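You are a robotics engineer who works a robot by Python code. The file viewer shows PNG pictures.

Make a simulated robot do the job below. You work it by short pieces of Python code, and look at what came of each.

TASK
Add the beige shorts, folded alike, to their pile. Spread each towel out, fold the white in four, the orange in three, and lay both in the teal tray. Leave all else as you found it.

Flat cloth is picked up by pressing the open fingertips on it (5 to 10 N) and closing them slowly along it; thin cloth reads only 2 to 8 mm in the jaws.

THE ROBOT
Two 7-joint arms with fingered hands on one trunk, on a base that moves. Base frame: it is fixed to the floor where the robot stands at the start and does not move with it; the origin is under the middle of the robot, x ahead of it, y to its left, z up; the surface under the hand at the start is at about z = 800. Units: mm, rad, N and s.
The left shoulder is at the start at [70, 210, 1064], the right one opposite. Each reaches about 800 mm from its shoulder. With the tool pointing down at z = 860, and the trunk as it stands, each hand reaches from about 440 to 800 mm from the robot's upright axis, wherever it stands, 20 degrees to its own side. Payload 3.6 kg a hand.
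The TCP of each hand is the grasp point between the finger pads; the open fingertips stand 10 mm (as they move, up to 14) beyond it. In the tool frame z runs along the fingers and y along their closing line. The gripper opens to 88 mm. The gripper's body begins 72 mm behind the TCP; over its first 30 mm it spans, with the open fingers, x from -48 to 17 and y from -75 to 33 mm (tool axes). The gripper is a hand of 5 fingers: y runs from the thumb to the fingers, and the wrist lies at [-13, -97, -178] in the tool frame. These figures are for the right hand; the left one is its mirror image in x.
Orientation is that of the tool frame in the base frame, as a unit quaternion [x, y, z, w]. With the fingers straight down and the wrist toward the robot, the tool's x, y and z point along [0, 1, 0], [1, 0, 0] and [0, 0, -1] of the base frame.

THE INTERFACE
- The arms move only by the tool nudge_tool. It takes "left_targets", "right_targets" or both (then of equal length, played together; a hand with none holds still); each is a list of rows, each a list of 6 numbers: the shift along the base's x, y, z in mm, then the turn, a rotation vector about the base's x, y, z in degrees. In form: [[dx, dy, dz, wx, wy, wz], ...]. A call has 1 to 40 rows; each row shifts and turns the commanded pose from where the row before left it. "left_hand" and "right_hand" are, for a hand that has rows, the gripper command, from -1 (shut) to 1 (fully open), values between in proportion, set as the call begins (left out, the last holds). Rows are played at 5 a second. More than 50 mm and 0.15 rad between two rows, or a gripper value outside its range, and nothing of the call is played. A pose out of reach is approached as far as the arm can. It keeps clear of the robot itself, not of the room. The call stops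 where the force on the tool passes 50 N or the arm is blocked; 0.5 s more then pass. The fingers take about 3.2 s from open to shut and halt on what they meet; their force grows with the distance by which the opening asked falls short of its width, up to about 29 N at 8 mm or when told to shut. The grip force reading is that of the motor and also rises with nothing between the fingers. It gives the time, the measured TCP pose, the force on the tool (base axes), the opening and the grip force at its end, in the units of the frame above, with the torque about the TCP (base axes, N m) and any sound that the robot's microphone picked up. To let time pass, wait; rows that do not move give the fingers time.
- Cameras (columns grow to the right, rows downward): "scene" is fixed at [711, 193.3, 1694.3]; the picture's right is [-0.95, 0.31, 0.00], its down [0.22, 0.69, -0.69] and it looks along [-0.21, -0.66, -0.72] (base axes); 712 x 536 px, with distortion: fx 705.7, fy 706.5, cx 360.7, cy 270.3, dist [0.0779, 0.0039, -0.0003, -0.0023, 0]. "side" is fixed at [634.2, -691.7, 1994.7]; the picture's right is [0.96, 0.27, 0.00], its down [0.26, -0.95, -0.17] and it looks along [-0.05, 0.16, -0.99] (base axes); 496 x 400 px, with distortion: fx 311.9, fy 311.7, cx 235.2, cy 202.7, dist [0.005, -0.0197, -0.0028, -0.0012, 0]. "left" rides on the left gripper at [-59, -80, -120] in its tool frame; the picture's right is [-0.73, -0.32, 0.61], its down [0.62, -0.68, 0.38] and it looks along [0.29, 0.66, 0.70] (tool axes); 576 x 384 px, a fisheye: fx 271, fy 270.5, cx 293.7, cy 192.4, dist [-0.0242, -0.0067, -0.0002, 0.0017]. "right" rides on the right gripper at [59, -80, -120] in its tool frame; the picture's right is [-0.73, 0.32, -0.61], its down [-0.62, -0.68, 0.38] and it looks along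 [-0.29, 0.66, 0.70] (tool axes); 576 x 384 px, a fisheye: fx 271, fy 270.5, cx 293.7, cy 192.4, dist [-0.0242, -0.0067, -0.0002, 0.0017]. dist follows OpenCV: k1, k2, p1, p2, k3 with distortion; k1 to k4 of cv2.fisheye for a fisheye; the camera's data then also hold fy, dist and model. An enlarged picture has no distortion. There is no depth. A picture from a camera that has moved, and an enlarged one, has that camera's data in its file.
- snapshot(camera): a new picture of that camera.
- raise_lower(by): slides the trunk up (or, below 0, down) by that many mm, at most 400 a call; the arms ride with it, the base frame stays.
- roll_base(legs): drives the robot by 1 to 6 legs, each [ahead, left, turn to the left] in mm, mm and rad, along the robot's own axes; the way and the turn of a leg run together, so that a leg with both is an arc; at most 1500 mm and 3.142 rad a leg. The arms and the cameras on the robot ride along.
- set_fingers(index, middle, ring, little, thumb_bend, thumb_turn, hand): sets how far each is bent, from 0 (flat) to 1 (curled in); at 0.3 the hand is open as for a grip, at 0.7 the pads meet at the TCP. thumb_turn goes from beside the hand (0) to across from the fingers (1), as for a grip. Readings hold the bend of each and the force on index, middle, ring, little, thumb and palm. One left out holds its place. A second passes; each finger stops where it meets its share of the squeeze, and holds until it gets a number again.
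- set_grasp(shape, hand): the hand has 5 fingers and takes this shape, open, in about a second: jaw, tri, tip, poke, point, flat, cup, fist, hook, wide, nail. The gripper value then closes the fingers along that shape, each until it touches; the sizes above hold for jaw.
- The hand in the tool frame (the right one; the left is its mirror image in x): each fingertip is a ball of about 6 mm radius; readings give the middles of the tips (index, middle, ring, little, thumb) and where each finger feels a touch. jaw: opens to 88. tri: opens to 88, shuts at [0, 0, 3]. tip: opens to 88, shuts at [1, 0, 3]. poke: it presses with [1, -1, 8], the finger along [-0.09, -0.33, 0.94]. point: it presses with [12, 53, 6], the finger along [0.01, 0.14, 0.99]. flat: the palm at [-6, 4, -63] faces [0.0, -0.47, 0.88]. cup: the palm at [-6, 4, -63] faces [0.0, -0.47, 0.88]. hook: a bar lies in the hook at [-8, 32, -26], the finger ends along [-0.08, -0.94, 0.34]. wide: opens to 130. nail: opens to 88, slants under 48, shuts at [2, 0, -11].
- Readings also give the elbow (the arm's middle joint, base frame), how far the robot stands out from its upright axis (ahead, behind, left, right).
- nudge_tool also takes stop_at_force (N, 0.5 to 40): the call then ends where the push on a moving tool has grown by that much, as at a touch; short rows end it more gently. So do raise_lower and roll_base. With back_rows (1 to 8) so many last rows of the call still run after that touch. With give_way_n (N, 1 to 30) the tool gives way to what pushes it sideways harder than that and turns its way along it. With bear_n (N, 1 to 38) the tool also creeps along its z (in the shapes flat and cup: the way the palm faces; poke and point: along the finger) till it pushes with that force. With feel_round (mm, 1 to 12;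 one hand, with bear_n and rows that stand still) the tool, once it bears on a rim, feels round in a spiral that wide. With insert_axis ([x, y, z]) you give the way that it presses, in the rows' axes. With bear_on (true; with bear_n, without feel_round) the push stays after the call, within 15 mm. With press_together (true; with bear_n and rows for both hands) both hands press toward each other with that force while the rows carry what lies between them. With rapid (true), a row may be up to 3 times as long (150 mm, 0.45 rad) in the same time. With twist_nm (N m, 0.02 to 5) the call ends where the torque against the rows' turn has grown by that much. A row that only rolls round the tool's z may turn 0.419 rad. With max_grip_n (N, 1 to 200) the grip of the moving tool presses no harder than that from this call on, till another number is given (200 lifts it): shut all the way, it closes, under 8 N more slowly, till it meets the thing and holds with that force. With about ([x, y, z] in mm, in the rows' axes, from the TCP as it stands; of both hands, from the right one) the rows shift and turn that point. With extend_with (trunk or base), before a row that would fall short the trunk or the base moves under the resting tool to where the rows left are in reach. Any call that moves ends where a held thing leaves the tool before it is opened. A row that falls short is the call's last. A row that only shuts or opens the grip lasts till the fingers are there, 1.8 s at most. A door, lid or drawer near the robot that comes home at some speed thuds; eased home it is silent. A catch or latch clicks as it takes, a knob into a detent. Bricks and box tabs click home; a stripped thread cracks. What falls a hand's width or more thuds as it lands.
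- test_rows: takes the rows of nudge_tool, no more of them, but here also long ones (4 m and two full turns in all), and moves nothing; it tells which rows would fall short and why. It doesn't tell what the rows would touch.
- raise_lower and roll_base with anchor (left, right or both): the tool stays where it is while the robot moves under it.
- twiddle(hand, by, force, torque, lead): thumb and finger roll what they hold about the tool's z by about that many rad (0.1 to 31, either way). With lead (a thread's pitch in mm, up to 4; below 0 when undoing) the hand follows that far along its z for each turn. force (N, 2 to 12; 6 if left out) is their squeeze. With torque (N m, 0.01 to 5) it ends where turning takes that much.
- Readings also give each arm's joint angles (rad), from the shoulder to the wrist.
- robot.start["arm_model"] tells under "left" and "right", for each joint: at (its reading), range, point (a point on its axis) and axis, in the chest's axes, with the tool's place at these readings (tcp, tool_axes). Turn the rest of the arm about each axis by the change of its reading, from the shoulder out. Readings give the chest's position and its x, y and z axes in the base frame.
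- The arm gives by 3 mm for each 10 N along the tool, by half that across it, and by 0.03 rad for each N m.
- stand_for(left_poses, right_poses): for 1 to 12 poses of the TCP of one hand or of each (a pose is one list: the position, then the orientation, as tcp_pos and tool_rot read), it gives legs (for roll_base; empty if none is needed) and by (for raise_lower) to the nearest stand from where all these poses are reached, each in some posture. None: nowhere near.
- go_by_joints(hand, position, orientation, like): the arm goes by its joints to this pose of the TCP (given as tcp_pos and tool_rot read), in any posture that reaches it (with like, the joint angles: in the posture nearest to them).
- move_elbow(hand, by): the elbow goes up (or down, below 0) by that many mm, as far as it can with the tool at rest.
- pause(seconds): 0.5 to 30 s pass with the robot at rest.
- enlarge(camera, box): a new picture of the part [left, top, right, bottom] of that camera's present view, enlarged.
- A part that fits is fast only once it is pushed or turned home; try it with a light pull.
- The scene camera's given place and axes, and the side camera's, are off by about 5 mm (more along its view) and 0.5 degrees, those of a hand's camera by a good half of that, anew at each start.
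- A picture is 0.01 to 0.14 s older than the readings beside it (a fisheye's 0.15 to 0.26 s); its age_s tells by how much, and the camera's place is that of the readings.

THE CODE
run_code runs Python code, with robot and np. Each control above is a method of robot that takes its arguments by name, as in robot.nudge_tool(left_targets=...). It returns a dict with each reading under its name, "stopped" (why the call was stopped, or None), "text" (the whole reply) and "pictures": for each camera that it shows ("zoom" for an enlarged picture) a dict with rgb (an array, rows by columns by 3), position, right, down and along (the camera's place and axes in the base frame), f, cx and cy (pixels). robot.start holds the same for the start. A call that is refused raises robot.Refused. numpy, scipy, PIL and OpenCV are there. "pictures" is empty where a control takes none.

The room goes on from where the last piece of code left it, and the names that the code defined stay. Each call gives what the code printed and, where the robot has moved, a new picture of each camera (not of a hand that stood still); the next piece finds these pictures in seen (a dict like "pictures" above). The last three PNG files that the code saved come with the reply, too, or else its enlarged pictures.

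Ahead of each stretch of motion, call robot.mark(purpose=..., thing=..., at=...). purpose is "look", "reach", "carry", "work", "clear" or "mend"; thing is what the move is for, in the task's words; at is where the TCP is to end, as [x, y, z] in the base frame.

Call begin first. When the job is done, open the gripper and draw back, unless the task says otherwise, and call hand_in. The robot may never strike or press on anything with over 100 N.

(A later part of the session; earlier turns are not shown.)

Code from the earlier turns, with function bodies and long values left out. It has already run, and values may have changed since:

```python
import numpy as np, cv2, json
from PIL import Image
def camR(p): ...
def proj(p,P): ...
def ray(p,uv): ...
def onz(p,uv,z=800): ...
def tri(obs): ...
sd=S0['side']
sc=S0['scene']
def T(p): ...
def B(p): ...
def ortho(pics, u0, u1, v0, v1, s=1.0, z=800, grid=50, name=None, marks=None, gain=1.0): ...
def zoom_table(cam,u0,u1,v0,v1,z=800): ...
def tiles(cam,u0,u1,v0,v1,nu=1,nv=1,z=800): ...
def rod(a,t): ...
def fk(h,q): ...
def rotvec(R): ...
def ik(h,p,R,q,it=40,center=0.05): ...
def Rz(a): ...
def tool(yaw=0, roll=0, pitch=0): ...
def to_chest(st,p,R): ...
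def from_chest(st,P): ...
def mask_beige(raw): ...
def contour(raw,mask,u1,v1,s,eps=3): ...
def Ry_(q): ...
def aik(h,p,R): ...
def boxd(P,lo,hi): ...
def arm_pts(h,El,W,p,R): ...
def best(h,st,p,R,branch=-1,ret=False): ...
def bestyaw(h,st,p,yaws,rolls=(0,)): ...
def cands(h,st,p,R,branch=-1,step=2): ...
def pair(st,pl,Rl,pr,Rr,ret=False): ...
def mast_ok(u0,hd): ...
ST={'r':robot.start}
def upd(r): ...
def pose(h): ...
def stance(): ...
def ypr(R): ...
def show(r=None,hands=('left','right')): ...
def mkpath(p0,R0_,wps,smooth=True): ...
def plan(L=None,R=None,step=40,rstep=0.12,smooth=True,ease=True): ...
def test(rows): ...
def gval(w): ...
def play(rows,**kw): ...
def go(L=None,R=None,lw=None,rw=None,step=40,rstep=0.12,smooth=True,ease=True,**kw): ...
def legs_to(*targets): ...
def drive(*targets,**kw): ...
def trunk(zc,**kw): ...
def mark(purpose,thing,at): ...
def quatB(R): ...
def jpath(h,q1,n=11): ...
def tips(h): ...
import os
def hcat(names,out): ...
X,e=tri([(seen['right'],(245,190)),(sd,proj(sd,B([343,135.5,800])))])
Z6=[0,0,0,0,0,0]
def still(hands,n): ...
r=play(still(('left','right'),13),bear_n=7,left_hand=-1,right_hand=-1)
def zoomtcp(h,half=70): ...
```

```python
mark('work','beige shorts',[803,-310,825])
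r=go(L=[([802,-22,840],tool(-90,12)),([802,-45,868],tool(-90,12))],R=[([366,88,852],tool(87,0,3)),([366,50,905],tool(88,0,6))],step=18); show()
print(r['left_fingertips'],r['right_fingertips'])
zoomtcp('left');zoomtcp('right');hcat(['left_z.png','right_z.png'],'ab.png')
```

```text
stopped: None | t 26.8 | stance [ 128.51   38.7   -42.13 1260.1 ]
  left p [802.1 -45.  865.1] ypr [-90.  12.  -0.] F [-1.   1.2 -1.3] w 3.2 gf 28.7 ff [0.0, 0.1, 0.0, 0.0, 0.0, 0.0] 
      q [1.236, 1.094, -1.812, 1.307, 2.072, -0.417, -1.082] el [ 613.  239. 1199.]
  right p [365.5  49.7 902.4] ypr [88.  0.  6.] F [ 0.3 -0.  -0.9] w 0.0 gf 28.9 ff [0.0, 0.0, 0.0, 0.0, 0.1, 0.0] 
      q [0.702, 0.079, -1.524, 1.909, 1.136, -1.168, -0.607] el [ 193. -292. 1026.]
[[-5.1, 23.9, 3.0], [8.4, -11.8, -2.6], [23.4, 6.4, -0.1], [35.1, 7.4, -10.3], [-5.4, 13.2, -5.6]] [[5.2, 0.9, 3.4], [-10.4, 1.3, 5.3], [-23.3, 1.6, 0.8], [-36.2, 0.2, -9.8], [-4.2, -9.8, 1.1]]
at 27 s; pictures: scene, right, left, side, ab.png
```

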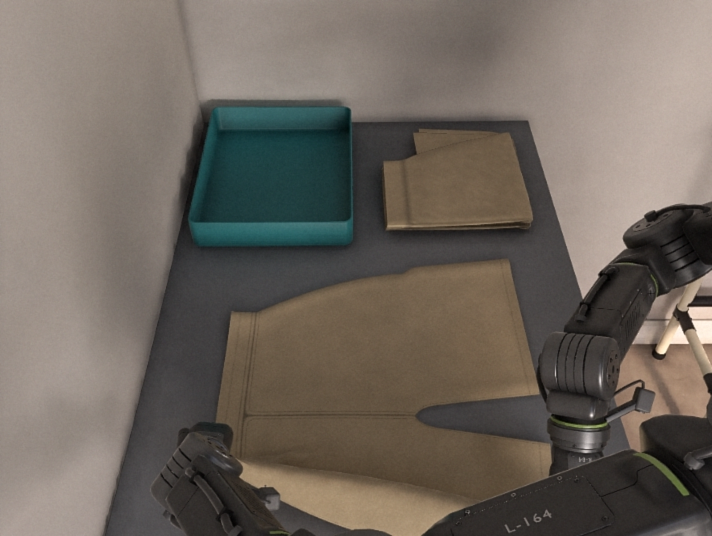

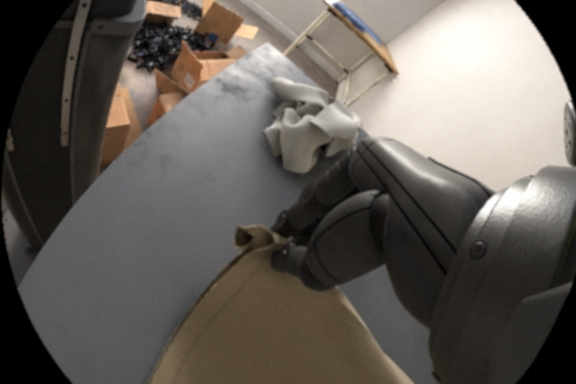

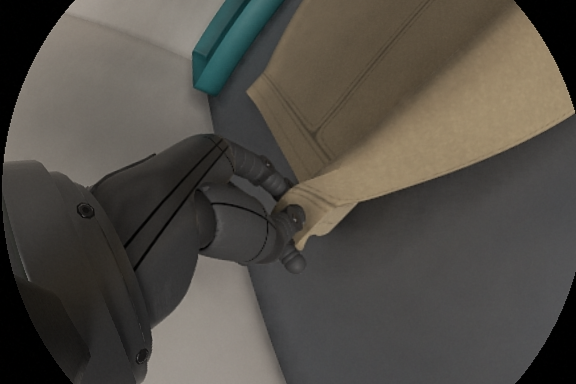

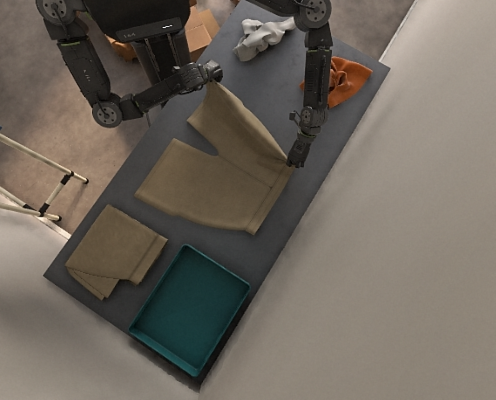

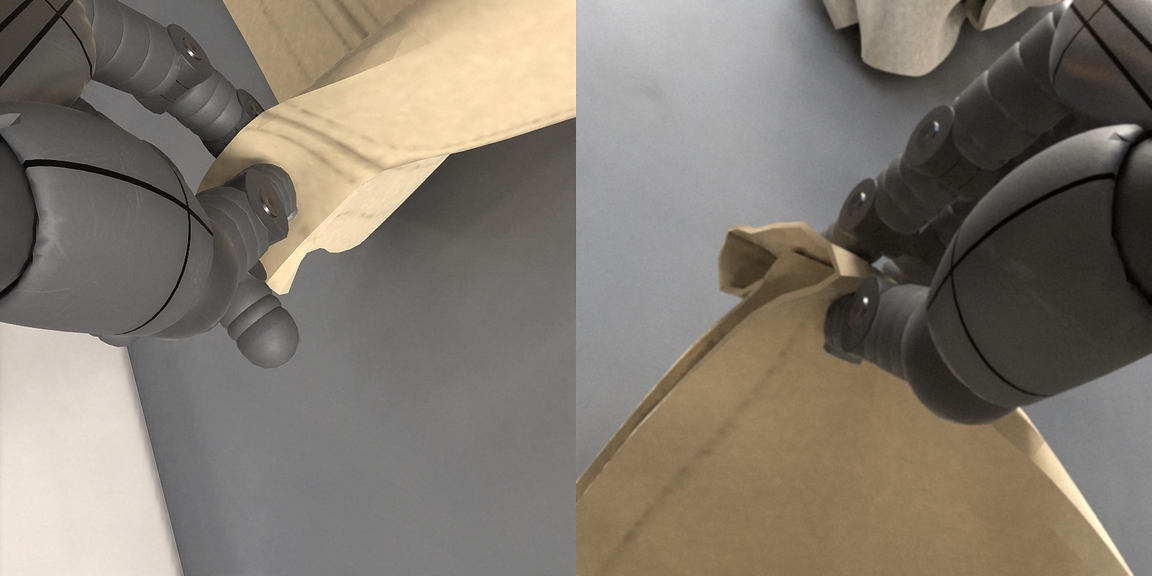

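```python
print('centre now',T(onz(seen['scene'],[(417,414),(248,415),(231,312),(509,259)],803)),'start',T(onz(sc,[(417,409),(249,411),(232,308),(510,256)],803)))
def carried(stA,stB,p,R=None):
    q=from_chest(stB,to_chest(stA,p,np.eye(3))[0]); return q
stA=stance()
Fa=np.array([802,-85,900.]); Na=np.array([366,-45,992.])
# stance after the step: turned 15 deg to the left, placed so that the far hand lands at v=-232
hdB=stA[2]+15
off=Rz(hdB)@to_chest(stA,Fa,np.eye(3))[0]
stB=(800-off[0],-232-off[1],hdB,stA[3]); print(stB,mast_ok(stB[0],hdB),carried(stA,stB,Fa),carried(stA,stB,Na))
for s in (.25,.5,.75):
    sm=tuple(np.array(stA)*(1-s)+np.array(stB)*s); print(carried(stA,sm,Fa),carried(stA,sm,Na))
for pl,pr in ((0,0),(-20,15),(-30,25)):
    s,d=pair(stB,[803,-300,825],tool(-90,12,pl),[366,-420,825],tool(90,0,pr),True); print(round(s,2),d)
rows=plan(L=[(Fa,tool(-95,12,-5))],R=[(Na,tool(85,0,14))],step=25); t=test(rows)
```

```text
centre now [[ 533.1  -167.44  803.  ]
 [ 779.43 -168.61  803.  ]
 [ 827.78 -365.54  803.  ]
 [ 349.35 -484.35  803.  ]] start [[ 532.55 -175.91  803.  ]
 [ 778.69 -175.34  803.  ]
 [ 827.17 -374.24  803.  ]
 [ 346.42 -491.84  803.  ]]
(np.float64(117.44041627729189), np.float64(-286.82771493972245), np.float64(-27.13031491409253), 1260.1) 109.83558458604878 [ 800. -232.  900.] [ 368.5  -306.21  992.  ]
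[ 805.88 -122.07  900.  ] [ 368.2  -110.67  992.  ]
[ 806.85 -158.8   900.  ] [ 369.36 -176.05  992.  ]
[ 804.89 -195.38  900.  ] [ 369.47 -241.2   992.  ]
0.27 {'sl': np.float64(0.26655700782148073), 'sr': np.float64(0.3730518251807753), 'D': np.float64(246.6904743979922), 'ql': array([ 1.35, -0.  ,  2.3 ,  0.82, -1.16, -1.08, -2.39]), 'qr': array([ 0.66,  0.59, -1.39,  1.91,  1.25, -1.04, -0.91]), 'el': array([ 546.64, -246.65, 1174.95]), 'er': array([ 166.59, -713.18, 1049.03])}
0.28 {'sl': np.float64(0.2790341455198734), 'sr': np.float64(0.28247818804070146), 'D': np.float64(291.52786392109994), 'ql': array([ 0.81,  0.45, -0.66,  0.84,  0.91, -1.11, -1.05]), 'qr': array([ 0.38,  0.57, -1.05,  1.8 ,  1.47, -1.13, -1.29]), 'el': array([ 525.27, -126.55, 1081.66]), 'er': array([ 118.44, -686.72, 1013.82])}
0.2 {'sl': np.float64(0.19573542439147332), 'sr': np.float64(0.30108079857168324), 'D': np.float64(274.133146283221), 'ql': array([ 1.4 , -0.14,  2.32,  0.74, -1.89, -0.74, -1.74]), 'qr': array([ 0.37,  0.58, -1.03,  1.7 ,  1.72, -1.11, -1.5 ]), 'el': array([ 529.96, -286.26, 1187.15]), 'er': array([ 114.05, -687.52, 1013.8 ])}
6 rows: every row is in reach
at 27 s; pictures: scene, side
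```

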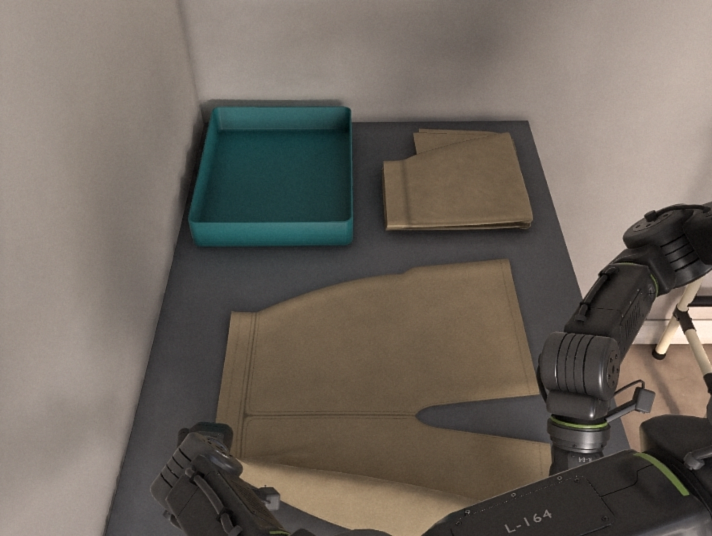

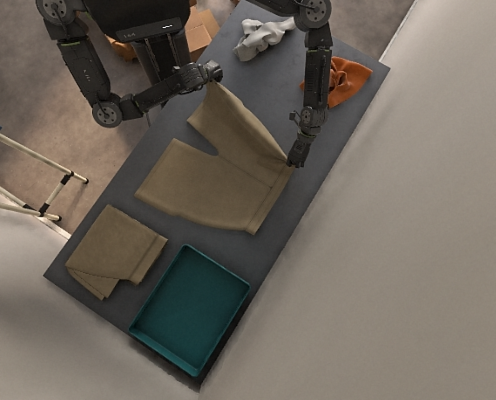

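```python
r=play(rows); show()
r=drive(stB[:3]); show()
rows=plan(L=[([802,-275,865],tool(-88,12,-15)),([802,-290,845],tool(-90,12,-20))],R=[([367,-375,915],tool(95,0,18)),([367,-405,860],tool(92,0,22))],step=25); t=test(rows)
```

```text
stopped: None | t 29.0 | stance [ 128.51   38.7   -42.13 1260.1 ]
  left p [802.5 -85.1 899.9] ypr [-95.  12.  -5.] F [-0.4  1.5 -1.1] w 3.2 gf 28.7 ff [0.0, 0.0, 0.1, 0.0, 0.0, 0.1] 
      q [1.422, 1.002, -1.934, 1.306, 1.941, -0.527, -0.909] el [ 625.  206. 1222.]
  right p [366.3 -45.  991.9] ypr [85.  0. 14.] F [-0.1 -0.1 -1.2] w 0.0 gf 29.3 ff [0.1, 0.0, 0.0, 0.1, 0.0, 0.0] 
      q [0.857, 0.354, -1.306, 2.115, 1.508, -1.161, -0.679] el [ 157. -375. 1071.]
stopped: None | t 31.5 | stance [ 113.75 -274.02  -27.12 1260.  ]
  left p [ 795.7 -229.1  899.9] ypr [-80.  12.  -5.] F [-0.9  1.  -0.7] w 3.2 gf 29.0 ff [0.0, 0.0, 0.0, 0.0, 0.0, 0.0] 
      q [1.422, 1.0, -1.934, 1.304, 1.939, -0.527, -0.909] el [ 550.    9. 1222.]
  right p [ 363.6 -301.2  991.7] ypr [100.   0.  14.] F [-1.  -0.2 -0.8] w 0.0 gf 29.0 ff [0.0, 0.0, 0.0, 0.1, 0.0, 0.0] 
      q [0.855, 0.356, -1.306, 2.115, 1.508, -1.159, -0.679] el [ 245. -672. 1071.]
8 rows: every row is in reach
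at 32 s; pictures: scene, right, left, side
```

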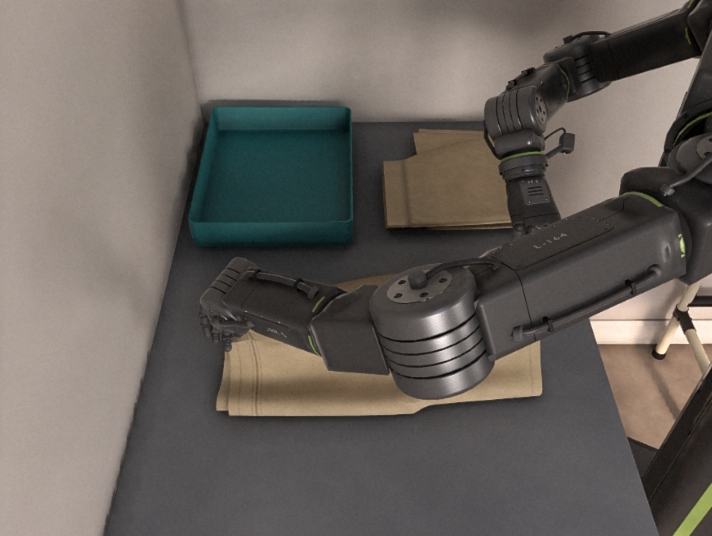

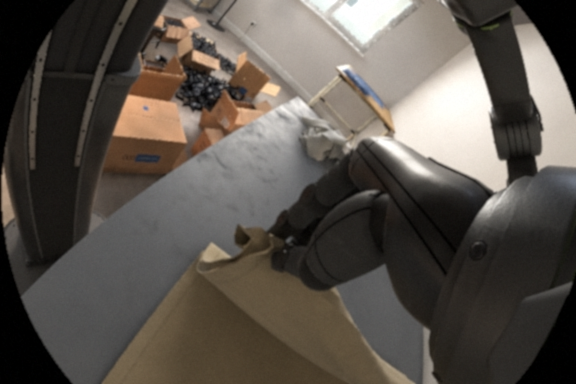

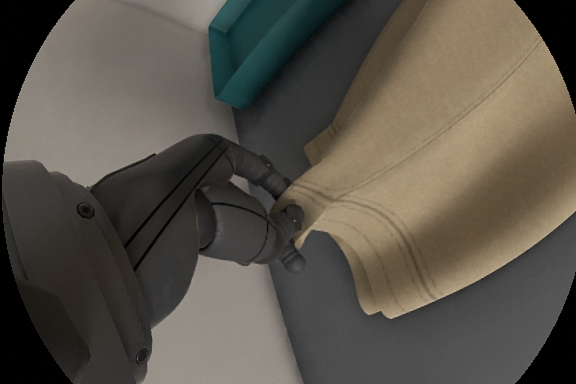

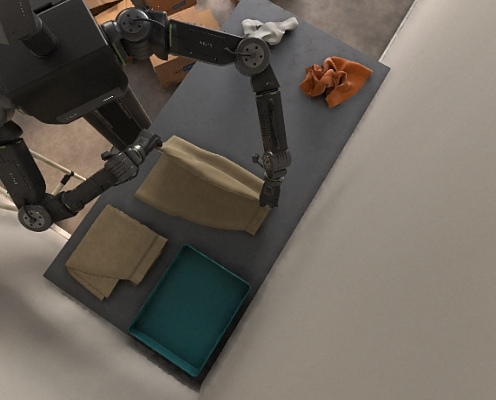

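```python
rows=plan(L=[([797,-272,865],tool(-86,12,-15)),([797,-288,840],tool(-90,12,-20))],R=[([366,-375,915],tool(95,0,18)),([367,-408,850],tool(92,0,22))],step=22)
r=play(rows); show()
def look(u0,u1,v0,v1,s=1.5,z=805,name='look.png',nu=1,nv=1,cams=('side',),marks=None,gain=1.25,grid=50):
    names=[];raws=[]
    for c in cams:
        if c in ('side','scene'): pics=[robot.snapshot(camera=c)['pictures'][c]]+tiles(c,u0,u1,v0,v1,nu,nv,z)
        else: pics=[robot.snapshot(camera=c)['pictures'][c]]
        raws.append(ortho(pics,u0,u1,v0,v1,s,z=z,name='_'+c+'.png',marks=marks,gain=gain,grid=grid)); names.append('_'+c+'.png')
    hcat(names,name); return raws
look(300,900,-540,-110,1.4,cams=('side','scene'),nu=2);
```

```text
stopped: None | t 35.2 | stance [ 113.65 -274.05  -27.12 1260.  ]
  left p [ 796.6 -287.3  839.9] ypr [-90.  12. -20.] F [-0.1 -0.3 -1.8] w 3.5 gf 28.8 ff [0.1, 0.0, 0.0, 0.0, 0.1, 0.0] 
      q [1.347, 0.644, -1.99, 0.984, 1.833, -0.651, -0.859] el [ 571.  -94. 1191.]
  right p [ 366.5 -407.4  849.7] ypr [92. -0. 22.] F [-0.8  1.   0.1] w 0.0 gf 28.8 ff [0.0, 0.1, 0.0, 0.0, 0.0, 0.0] 
      q [0.548, 0.637, -1.218, 1.798, 1.744, -1.026, -1.391] el [ 134. -704. 1041.]
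at 35 s; pictures: scene, right, left, side, look.png
```

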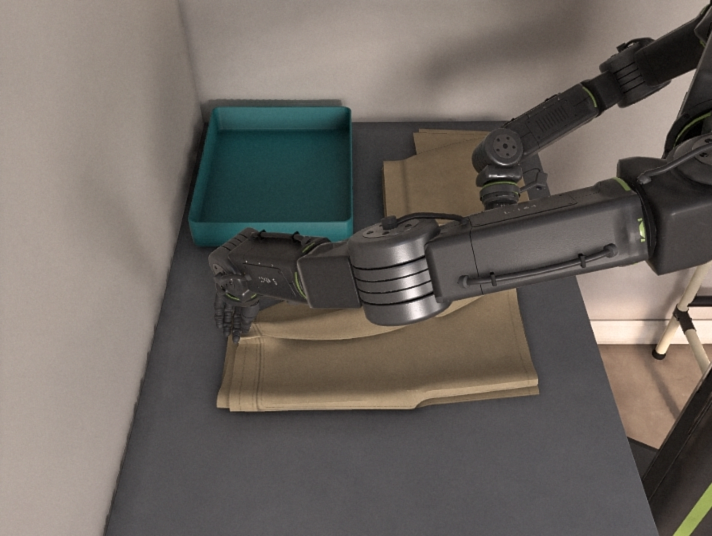

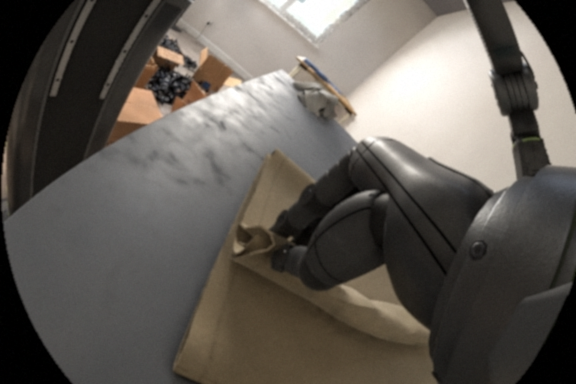

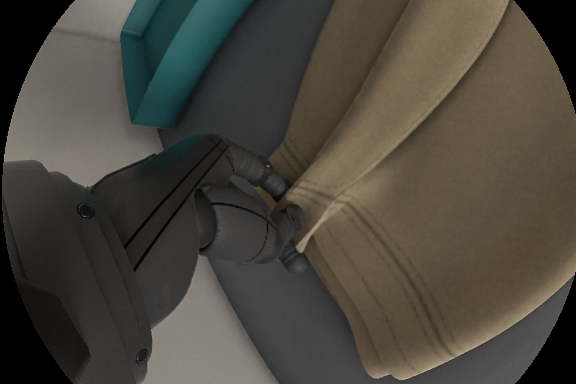

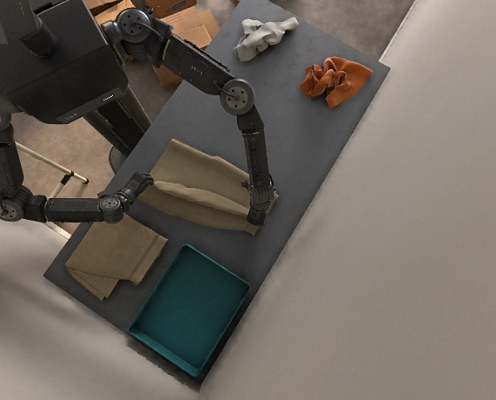

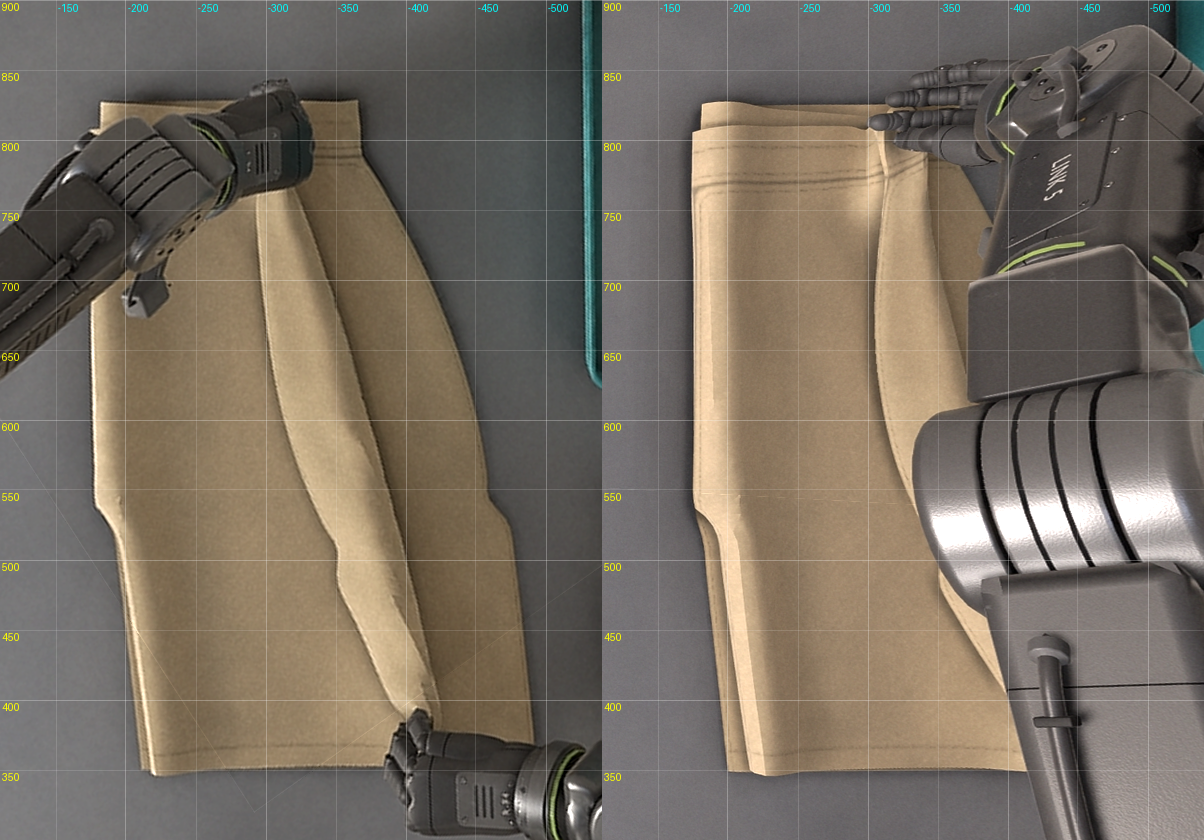

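```python
r=go(L=[([800,-293,832],tool(-90,12,-14))],R=[([367,-414,834],tool(91,0,14))],step=10); show()
mark('clear','beige shorts',[800,-320,838])
r=go(L=[([800,-312,836],tool(-90,12,-4))],R=[([367,-435,837],tool(90,0,4))],step=4,rstep=0.03,lw=36,rw=36,ease=False); show()
look(300,900,-540,-110,1.4,cams=('side','scene'),nu=2);
```

```text
stopped: None | t 36.3 | stance [ 113.65 -274.05  -27.12 1260.  ]
  left p [ 800.  -292.5  832. ] ypr [-90.  12. -14.] F [-1.2  0.2 -0.9] w 3.5 gf 28.6 ff [0.0, 0.1, 0.1, 0.0, 0.0, 0.0] 
      q [1.272, 0.661, -1.885, 0.939, 1.923, -0.616, -1.019] el [ 567.  -87. 1175.]
  right p [ 367.2 -414.2  834.7] ypr [91. -0. 14.] F [-1.5  0.4 -0.1] w 0.0 gf 29.0 ff [0.0, 0.1, 0.1, 0.0, 0.0, 0.1] 
      q [0.579, 0.635, -1.272, 1.827, 1.583, -1.002, -1.258] el [ 140. -707. 1044.]
stopped: None | t 38.1 | stance [ 113.65 -274.05  -27.12 1260.2 ]
  left p [ 799.6 -311.6  836.2] ypr [-90.  12.  -4.] F [-0.6  0.9 -1. ] w 37.5 gf 0.1 ff [0.1, 0.0, 0.0, 0.0, 0.0, 0.0] 
      q [1.169, 0.688, -1.689, 0.908, 2.084, -0.614, -1.272] el [ 560.  -77. 1157.]
  right p [ 367.  -434.4  837.2] ypr [90.  0.  4.] F [-0.1  0.1 -0.1] w 35.5 gf 0.0 ff [0.0, 0.0, 0.0, 0.0, 0.0, 0.1] 
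      q [0.66, 0.661, -1.339, 1.909, 1.403, -1.03, -1.045] el [ 148. -719. 1059.]
at 38 s; pictures: scene, right, left, side, look.png
```

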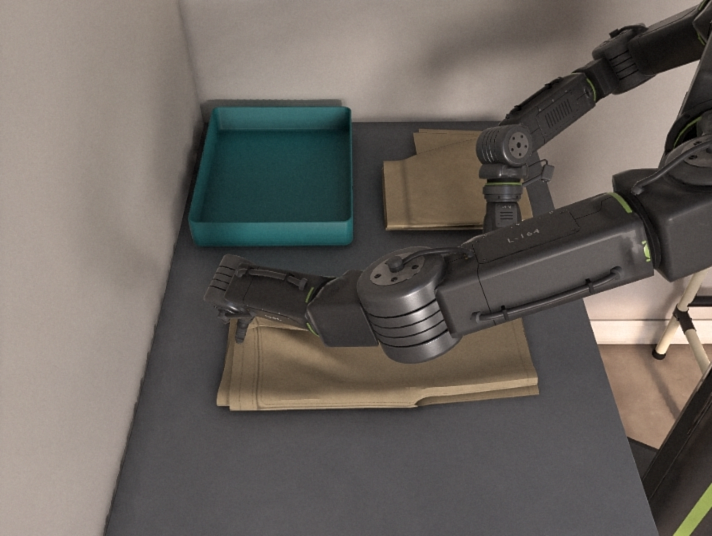

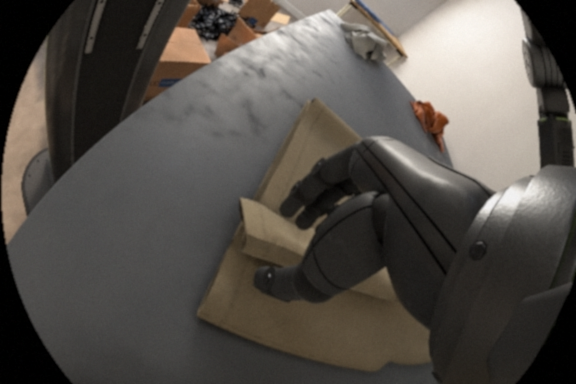

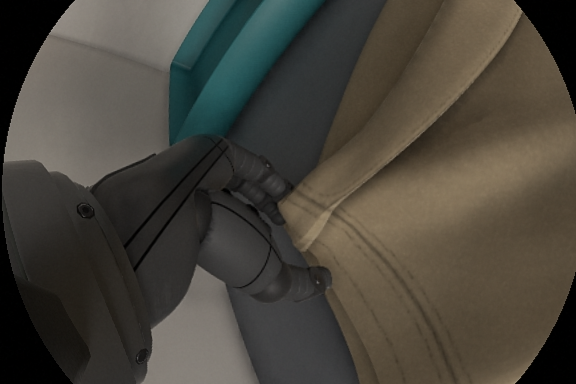

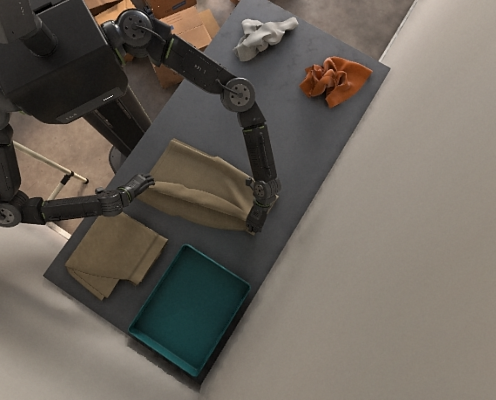

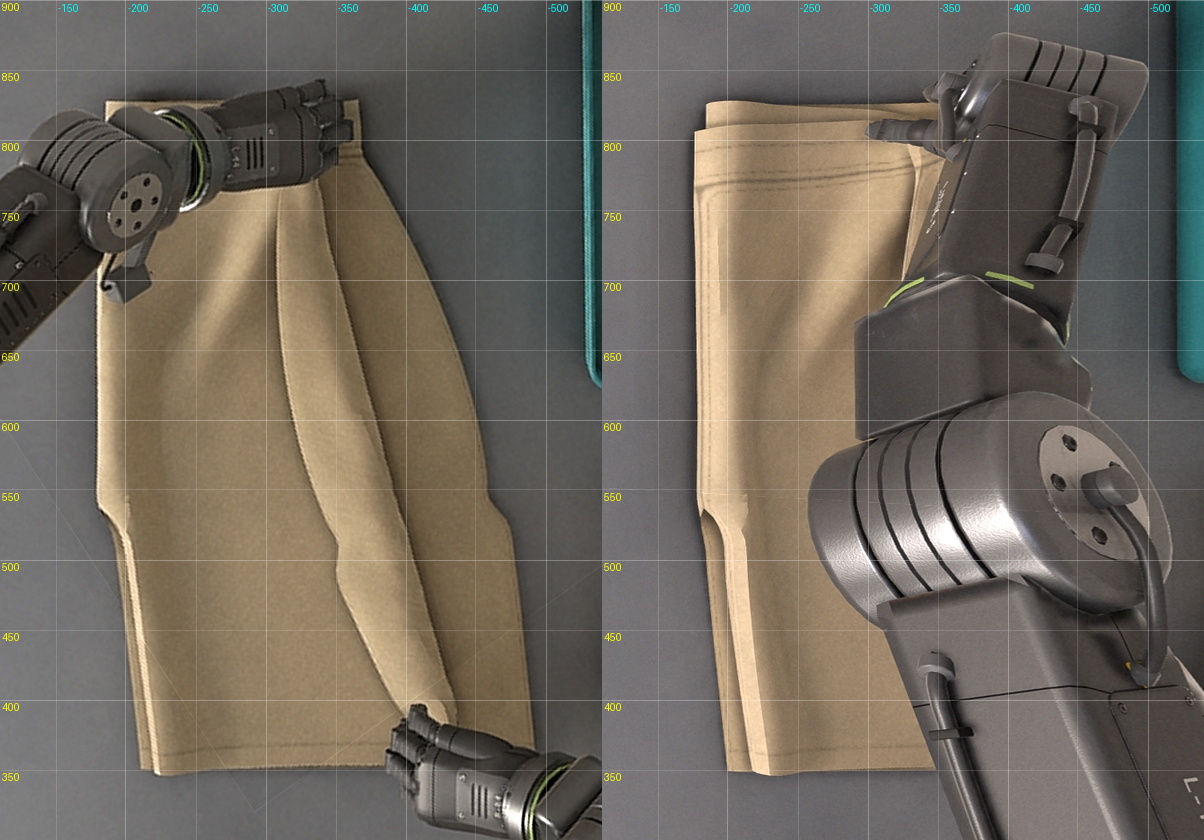

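```python
mark('work','beige shorts',[800,-395,834])
r=go(L=[([800,-350,833],tool(-90,12,-4)),([800,-395,832],tool(-90,12,-6))],R=[([367,-470,832],tool(90,0,2)),([367,-510,832],tool(90,0,0))],step=12); show()
look(300,900,-560,-130,1.4,cams=('side','scene'),nu=2);
```

```text
stopped: None | t 40.4 | stance [ 113.75 -274.02  -27.12 1260.1 ]
  left p [ 800.1 -396.1  831.7] ypr [-90.  12.  -6.] F [-0.7  0.9 -1.3] w 37.5 gf 0.1 ff [0.1, 0.1, 0.1, 0.0, 0.0, 0.0] 
      q [1.197, 0.405, -1.744, 0.639, 2.073, -0.632, -1.201] el [ 557. -164. 1149.]
  right p [ 366.4 -510.9  831.2] ypr [90.  0. -0.] F [-0.   1.4  0. ] w 35.5 gf 0.1 ff [0.0, 0.0, 0.0, 0.1, 0.1, 0.1] 
      q [0.689, 0.782, -1.3, 1.859, 1.487, -1.082, -1.204] el [ 128. -742. 1082.]
at 40 s; pictures: scene, right, left, side, look.png
```

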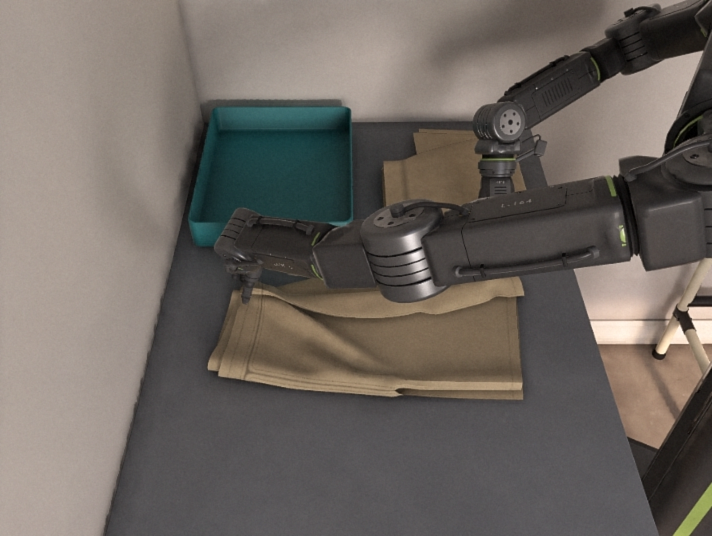

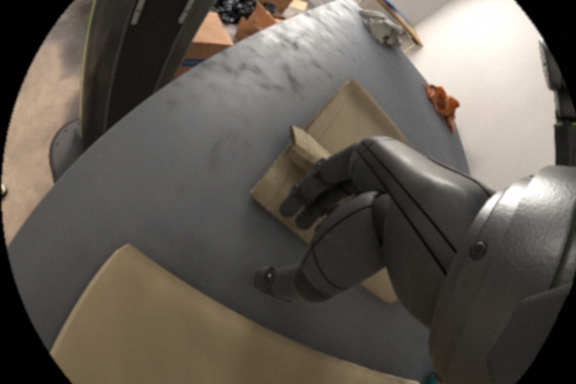

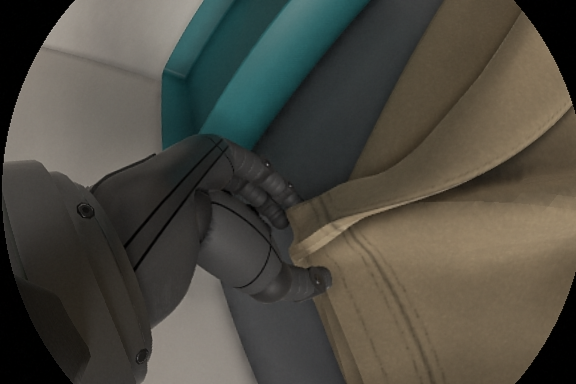

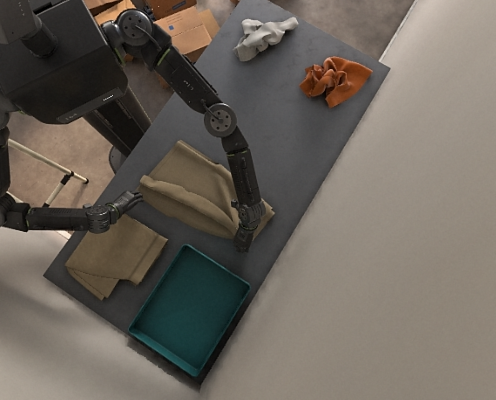

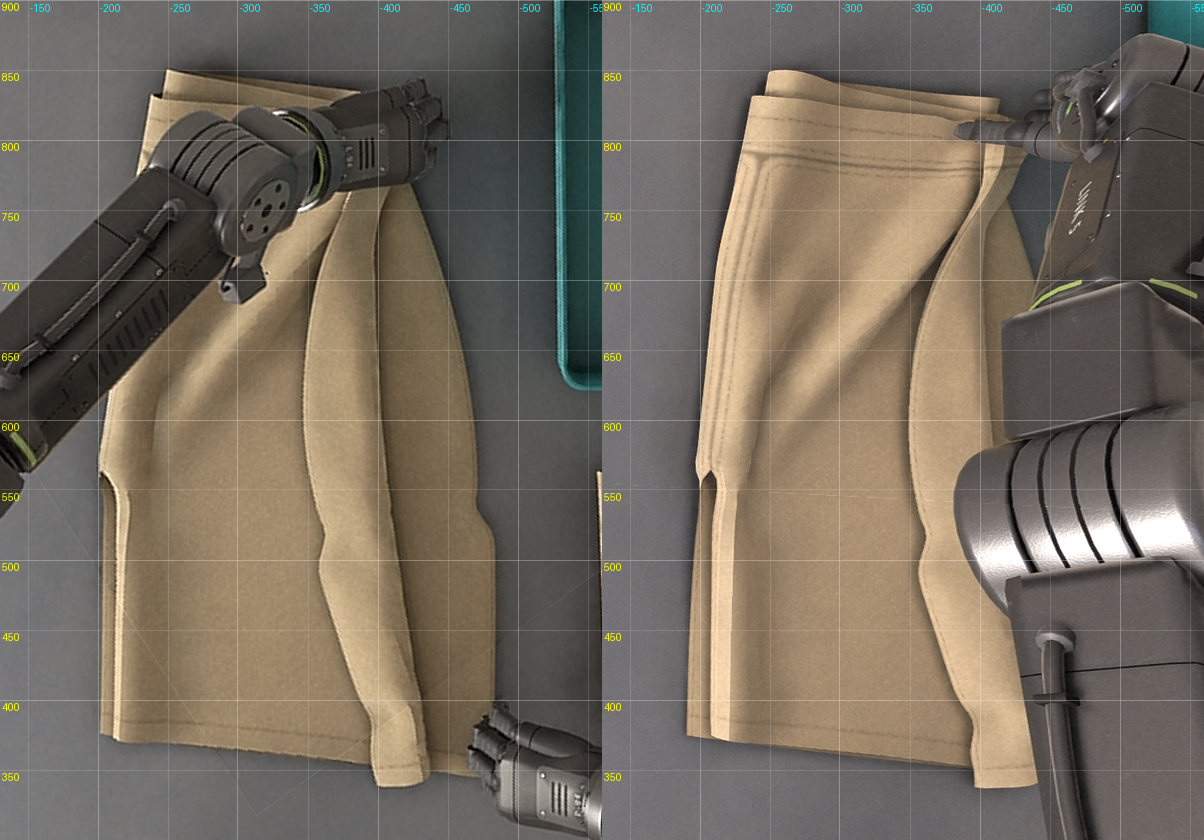

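```python
zoomtcp('left',55)
c=proj(sc,B([800,-410,830])); z=robot.enlarge(camera='scene',box=[int(c[0]-45),int(c[1]-40),int(c[0]+55),int(c[1]+40)])['pictures']['zoom']
Image.fromarray(np.clip(z['rgb']*1.4,0,255).astype(np.uint8)).save('s_z.png')
hcat(['left_z.png','s_z.png'],'ab.png')
print(ST['r']['left_fingertips'],ST['r']['left_bend'])
```

```text
[[-4.8, 23.0, 3.0], [8.9, 24.2, 2.3], [22.4, 23.5, 0.0], [35.8, 25.9, -9.8], [-0.5, -25.2, 1.8]] [0.53, 0.54, 0.54, 0.54, 0.53, 1.0]
at 40 s; pictures: ab.png
```

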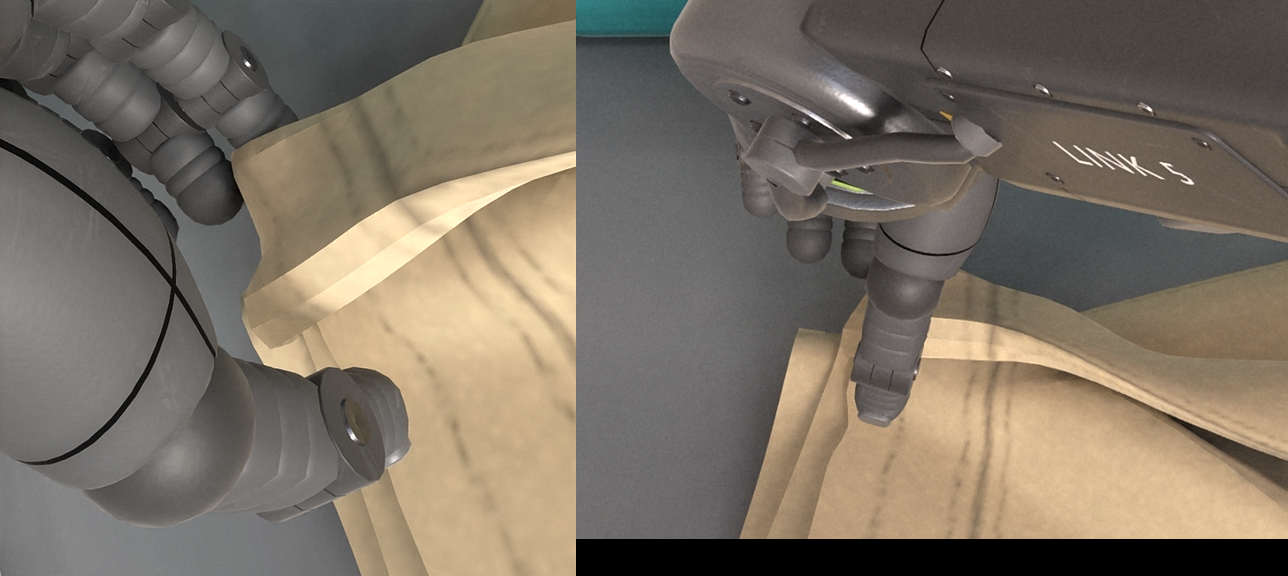

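```python
mark('mend','beige shorts',[795,-365,850])
r=go(L=[([800,-368,838],tool(-90,12,-2))],step=4,lw=84,ease=False); show(hands=('left',))
print(r['left_fingertips'])
look(300,900,-560,-130,1.4,cams=('side','scene'),nu=2);
```

```text
stopped: None | t 42.4 | stance [ 113.65 -274.05  -27.12 1260.1 ]
  left p [ 799.6 -367.2  838.7] ypr [-90.  12.  -2.] F [-0.3 -0.3 -0.8] w 81.0 gf 0.1 ff [0.1, 0.0, 0.0, 0.0, 0.0, 0.0] 
      q [1.176, 0.546, -1.682, 0.791, 2.094, -0.613, -1.262] el [ 561. -121. 1151.]
[[-5.3, 45.5, 2.3], [9.4, 47.5, 4.3], [22.7, 49.2, 0.7], [37.0, 47.2, -15.3], [0.2, -48.7, 1.8]]
at 42 s; pictures: scene, left, side, look.png
```

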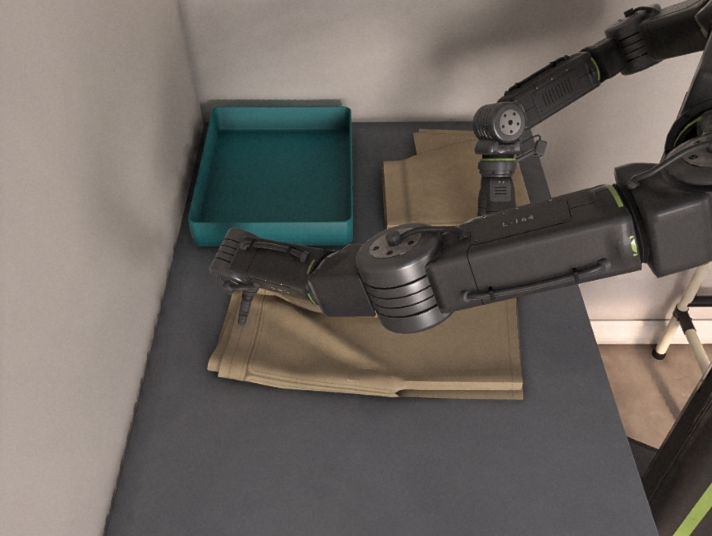

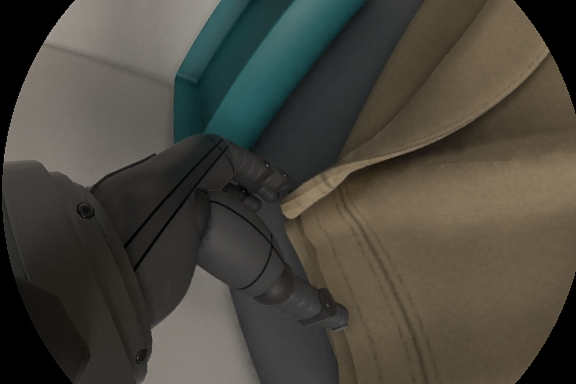

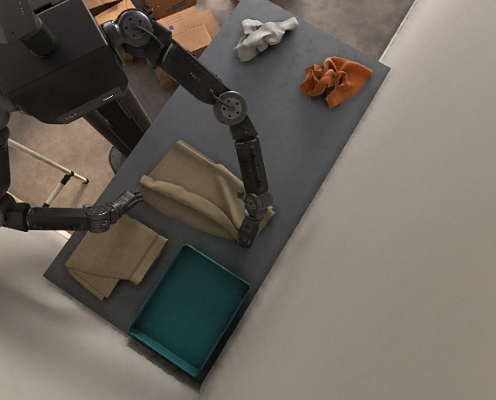

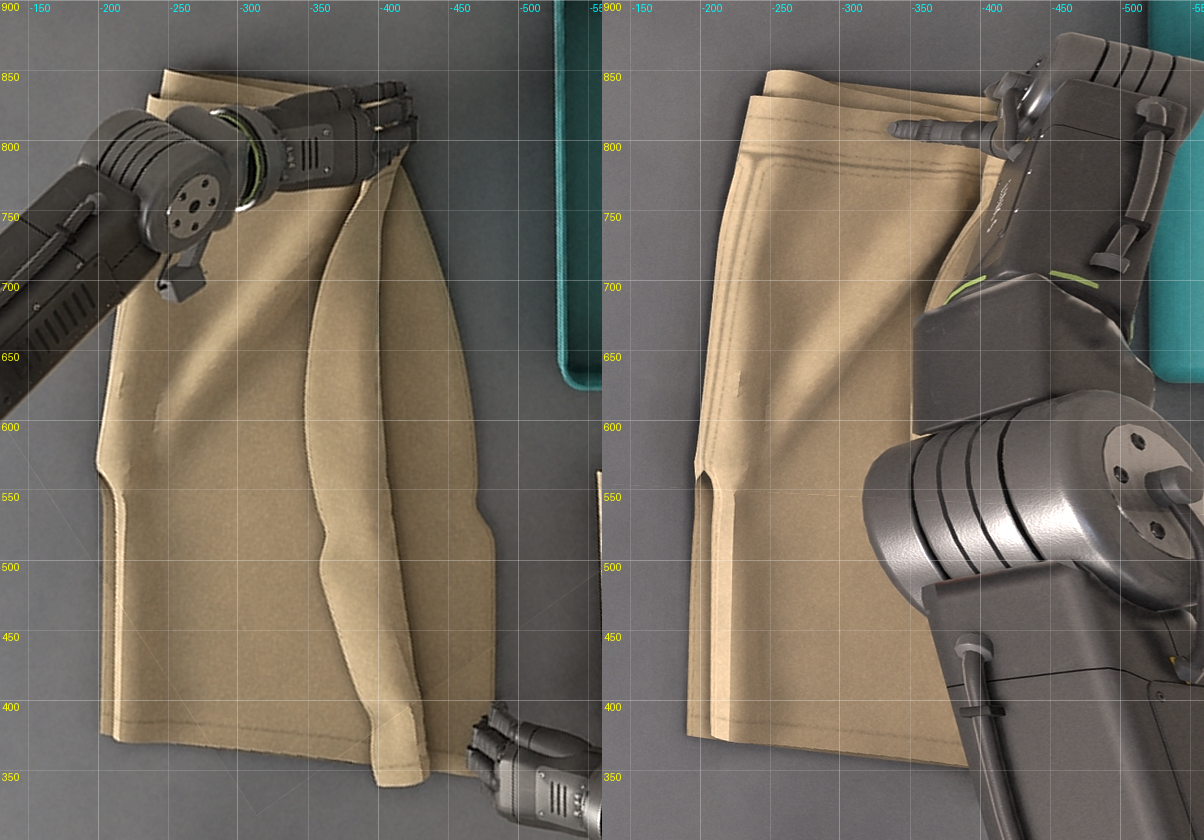

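```python
def tcp_for_tip(h,i,tip,R):
    return np.asarray(tip,float)-R@np.array(ST['r'][h+'_fingertips'][i])
RL=tool(-90,0,-8); RR=tool(80,0,12)
pL=tcp_for_tip('left',1,[680,-336,816],RL); pR=tcp_for_tip('right',4,[490,-342,815.5],RR); print(pL,pR)
print(pair(stance(),pL,RL,pR,RR,True))
mark('mend','beige shorts',pL+[0,-120,0])
rows=plan(L=[([795,-355,872],tool(-90,8,-4)),(pL+[15,0,45],RL),(pL,RL)],R=[([385,-480,868],tool(88,0,3)),(pR+[-8,-5,42],RR),(pR,RR)],step=30); t=test(rows)
if 'fall short' not in t:
    r=play(rows); show(); print(np.array(tips('left')),np.array(tips('right')))
    r=go(L=[(pL+[0,-85,0],RL)],R=[(pR+[0,-85,0],RR)],step=12); show()
    look(300,900,-560,-130,1.4,cams=('side','scene'),nu=2);
```

```text
[ 670.6  -289.56  826.87] [ 494.12 -318.07  823.93]
(np.float64(0.41038133261982923), {'sl': np.float64(0.43618386523210806), 'sr': np.float64(0.42701282133522356), 'D': np.float64(92.07626652396584), 'ql': array([ 0.65,  0.82, -0.95,  1.43,  1.35, -0.98, -0.76]), 'qr': array([ 0.61,  0.16, -1.18,  1.4 ,  1.33, -0.99, -1.05]), 'el': array([ 499.16,   -2.77, 1088.98]), 'er': array([ 233.17, -596.62, 1014.8 ])})
11 rows: every row is in reach
stopped: None | t 45.2 | stance [ 113.75 -274.02  -27.12 1260.8 ]
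  left p [ 670.5 -289.2  826.9] ypr [-90.   0.  -8.] F [-0.  -0.2 -0.4] w 81.0 gf 0.0 ff [0.0, 0.0, 0.1, 0.1, 0.1, 0.1] 
      q [1.297, 0.894, -1.976, 1.466, 1.866, -0.515, -0.773] el [ 555.  -18. 1192.]
  right p [ 494.6 -317.4  824.5] ypr [80.  0. 12.] F [-0.7  0.2  0.2] w 35.5 gf 0.1 ff [0.1, 0.0, 0.0, 0.1, 0.1, 0.0] 
      q [0.688, 0.182, -1.307, 1.408, 1.401, -0.901, -1.007] el [ 244. -612. 1029.]
[[ 664.99 -333.97  818.36]
 [ 679.69 -335.73  816.12]
 [ 692.97 -337.97  819.47]
 [ 707.26 -338.25  835.6 ]
 [ 670.88 -240.75  831.81]] [[ 493.53 -293.16  826.35]
 [ 507.52 -295.01  824.51]
 [ 521.36 -297.74  829.75]
 [ 534.38 -300.6   839.22]
 [ 490.45 -341.37  816.1 ]]
stopped: None | t 47.5 | stance [ 113.65 -274.05  -27.12 1261.  ]
  left p [ 671.  -373.8  826.8] ypr [-90.  -0.  -8.] F [-0.6  1.4  0.1] w 81.0 gf 0.1 ff [0.0, 0.1, 0.0, 0.1, 0.0, 0.0] 
      q [1.314, 0.661, -1.984, 1.326, 1.836, -0.515, -0.616] el [ 569.  -88. 1184.]
  right p [ 494.6 -403.4  823.6] ypr [80.  0. 12.] F [-0.2  0.4  0.2] w 35.5 gf 0.1 ff [0.0, 0.0, 0.0, 0.0, 0.1, 0.0] 
      q [0.693, 0.333, -1.216, 1.41, 1.546, -0.986, -1.194] el [ 220. -653. 1038.]
at 48 s; pictures: scene, right, left, side, look.png
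```

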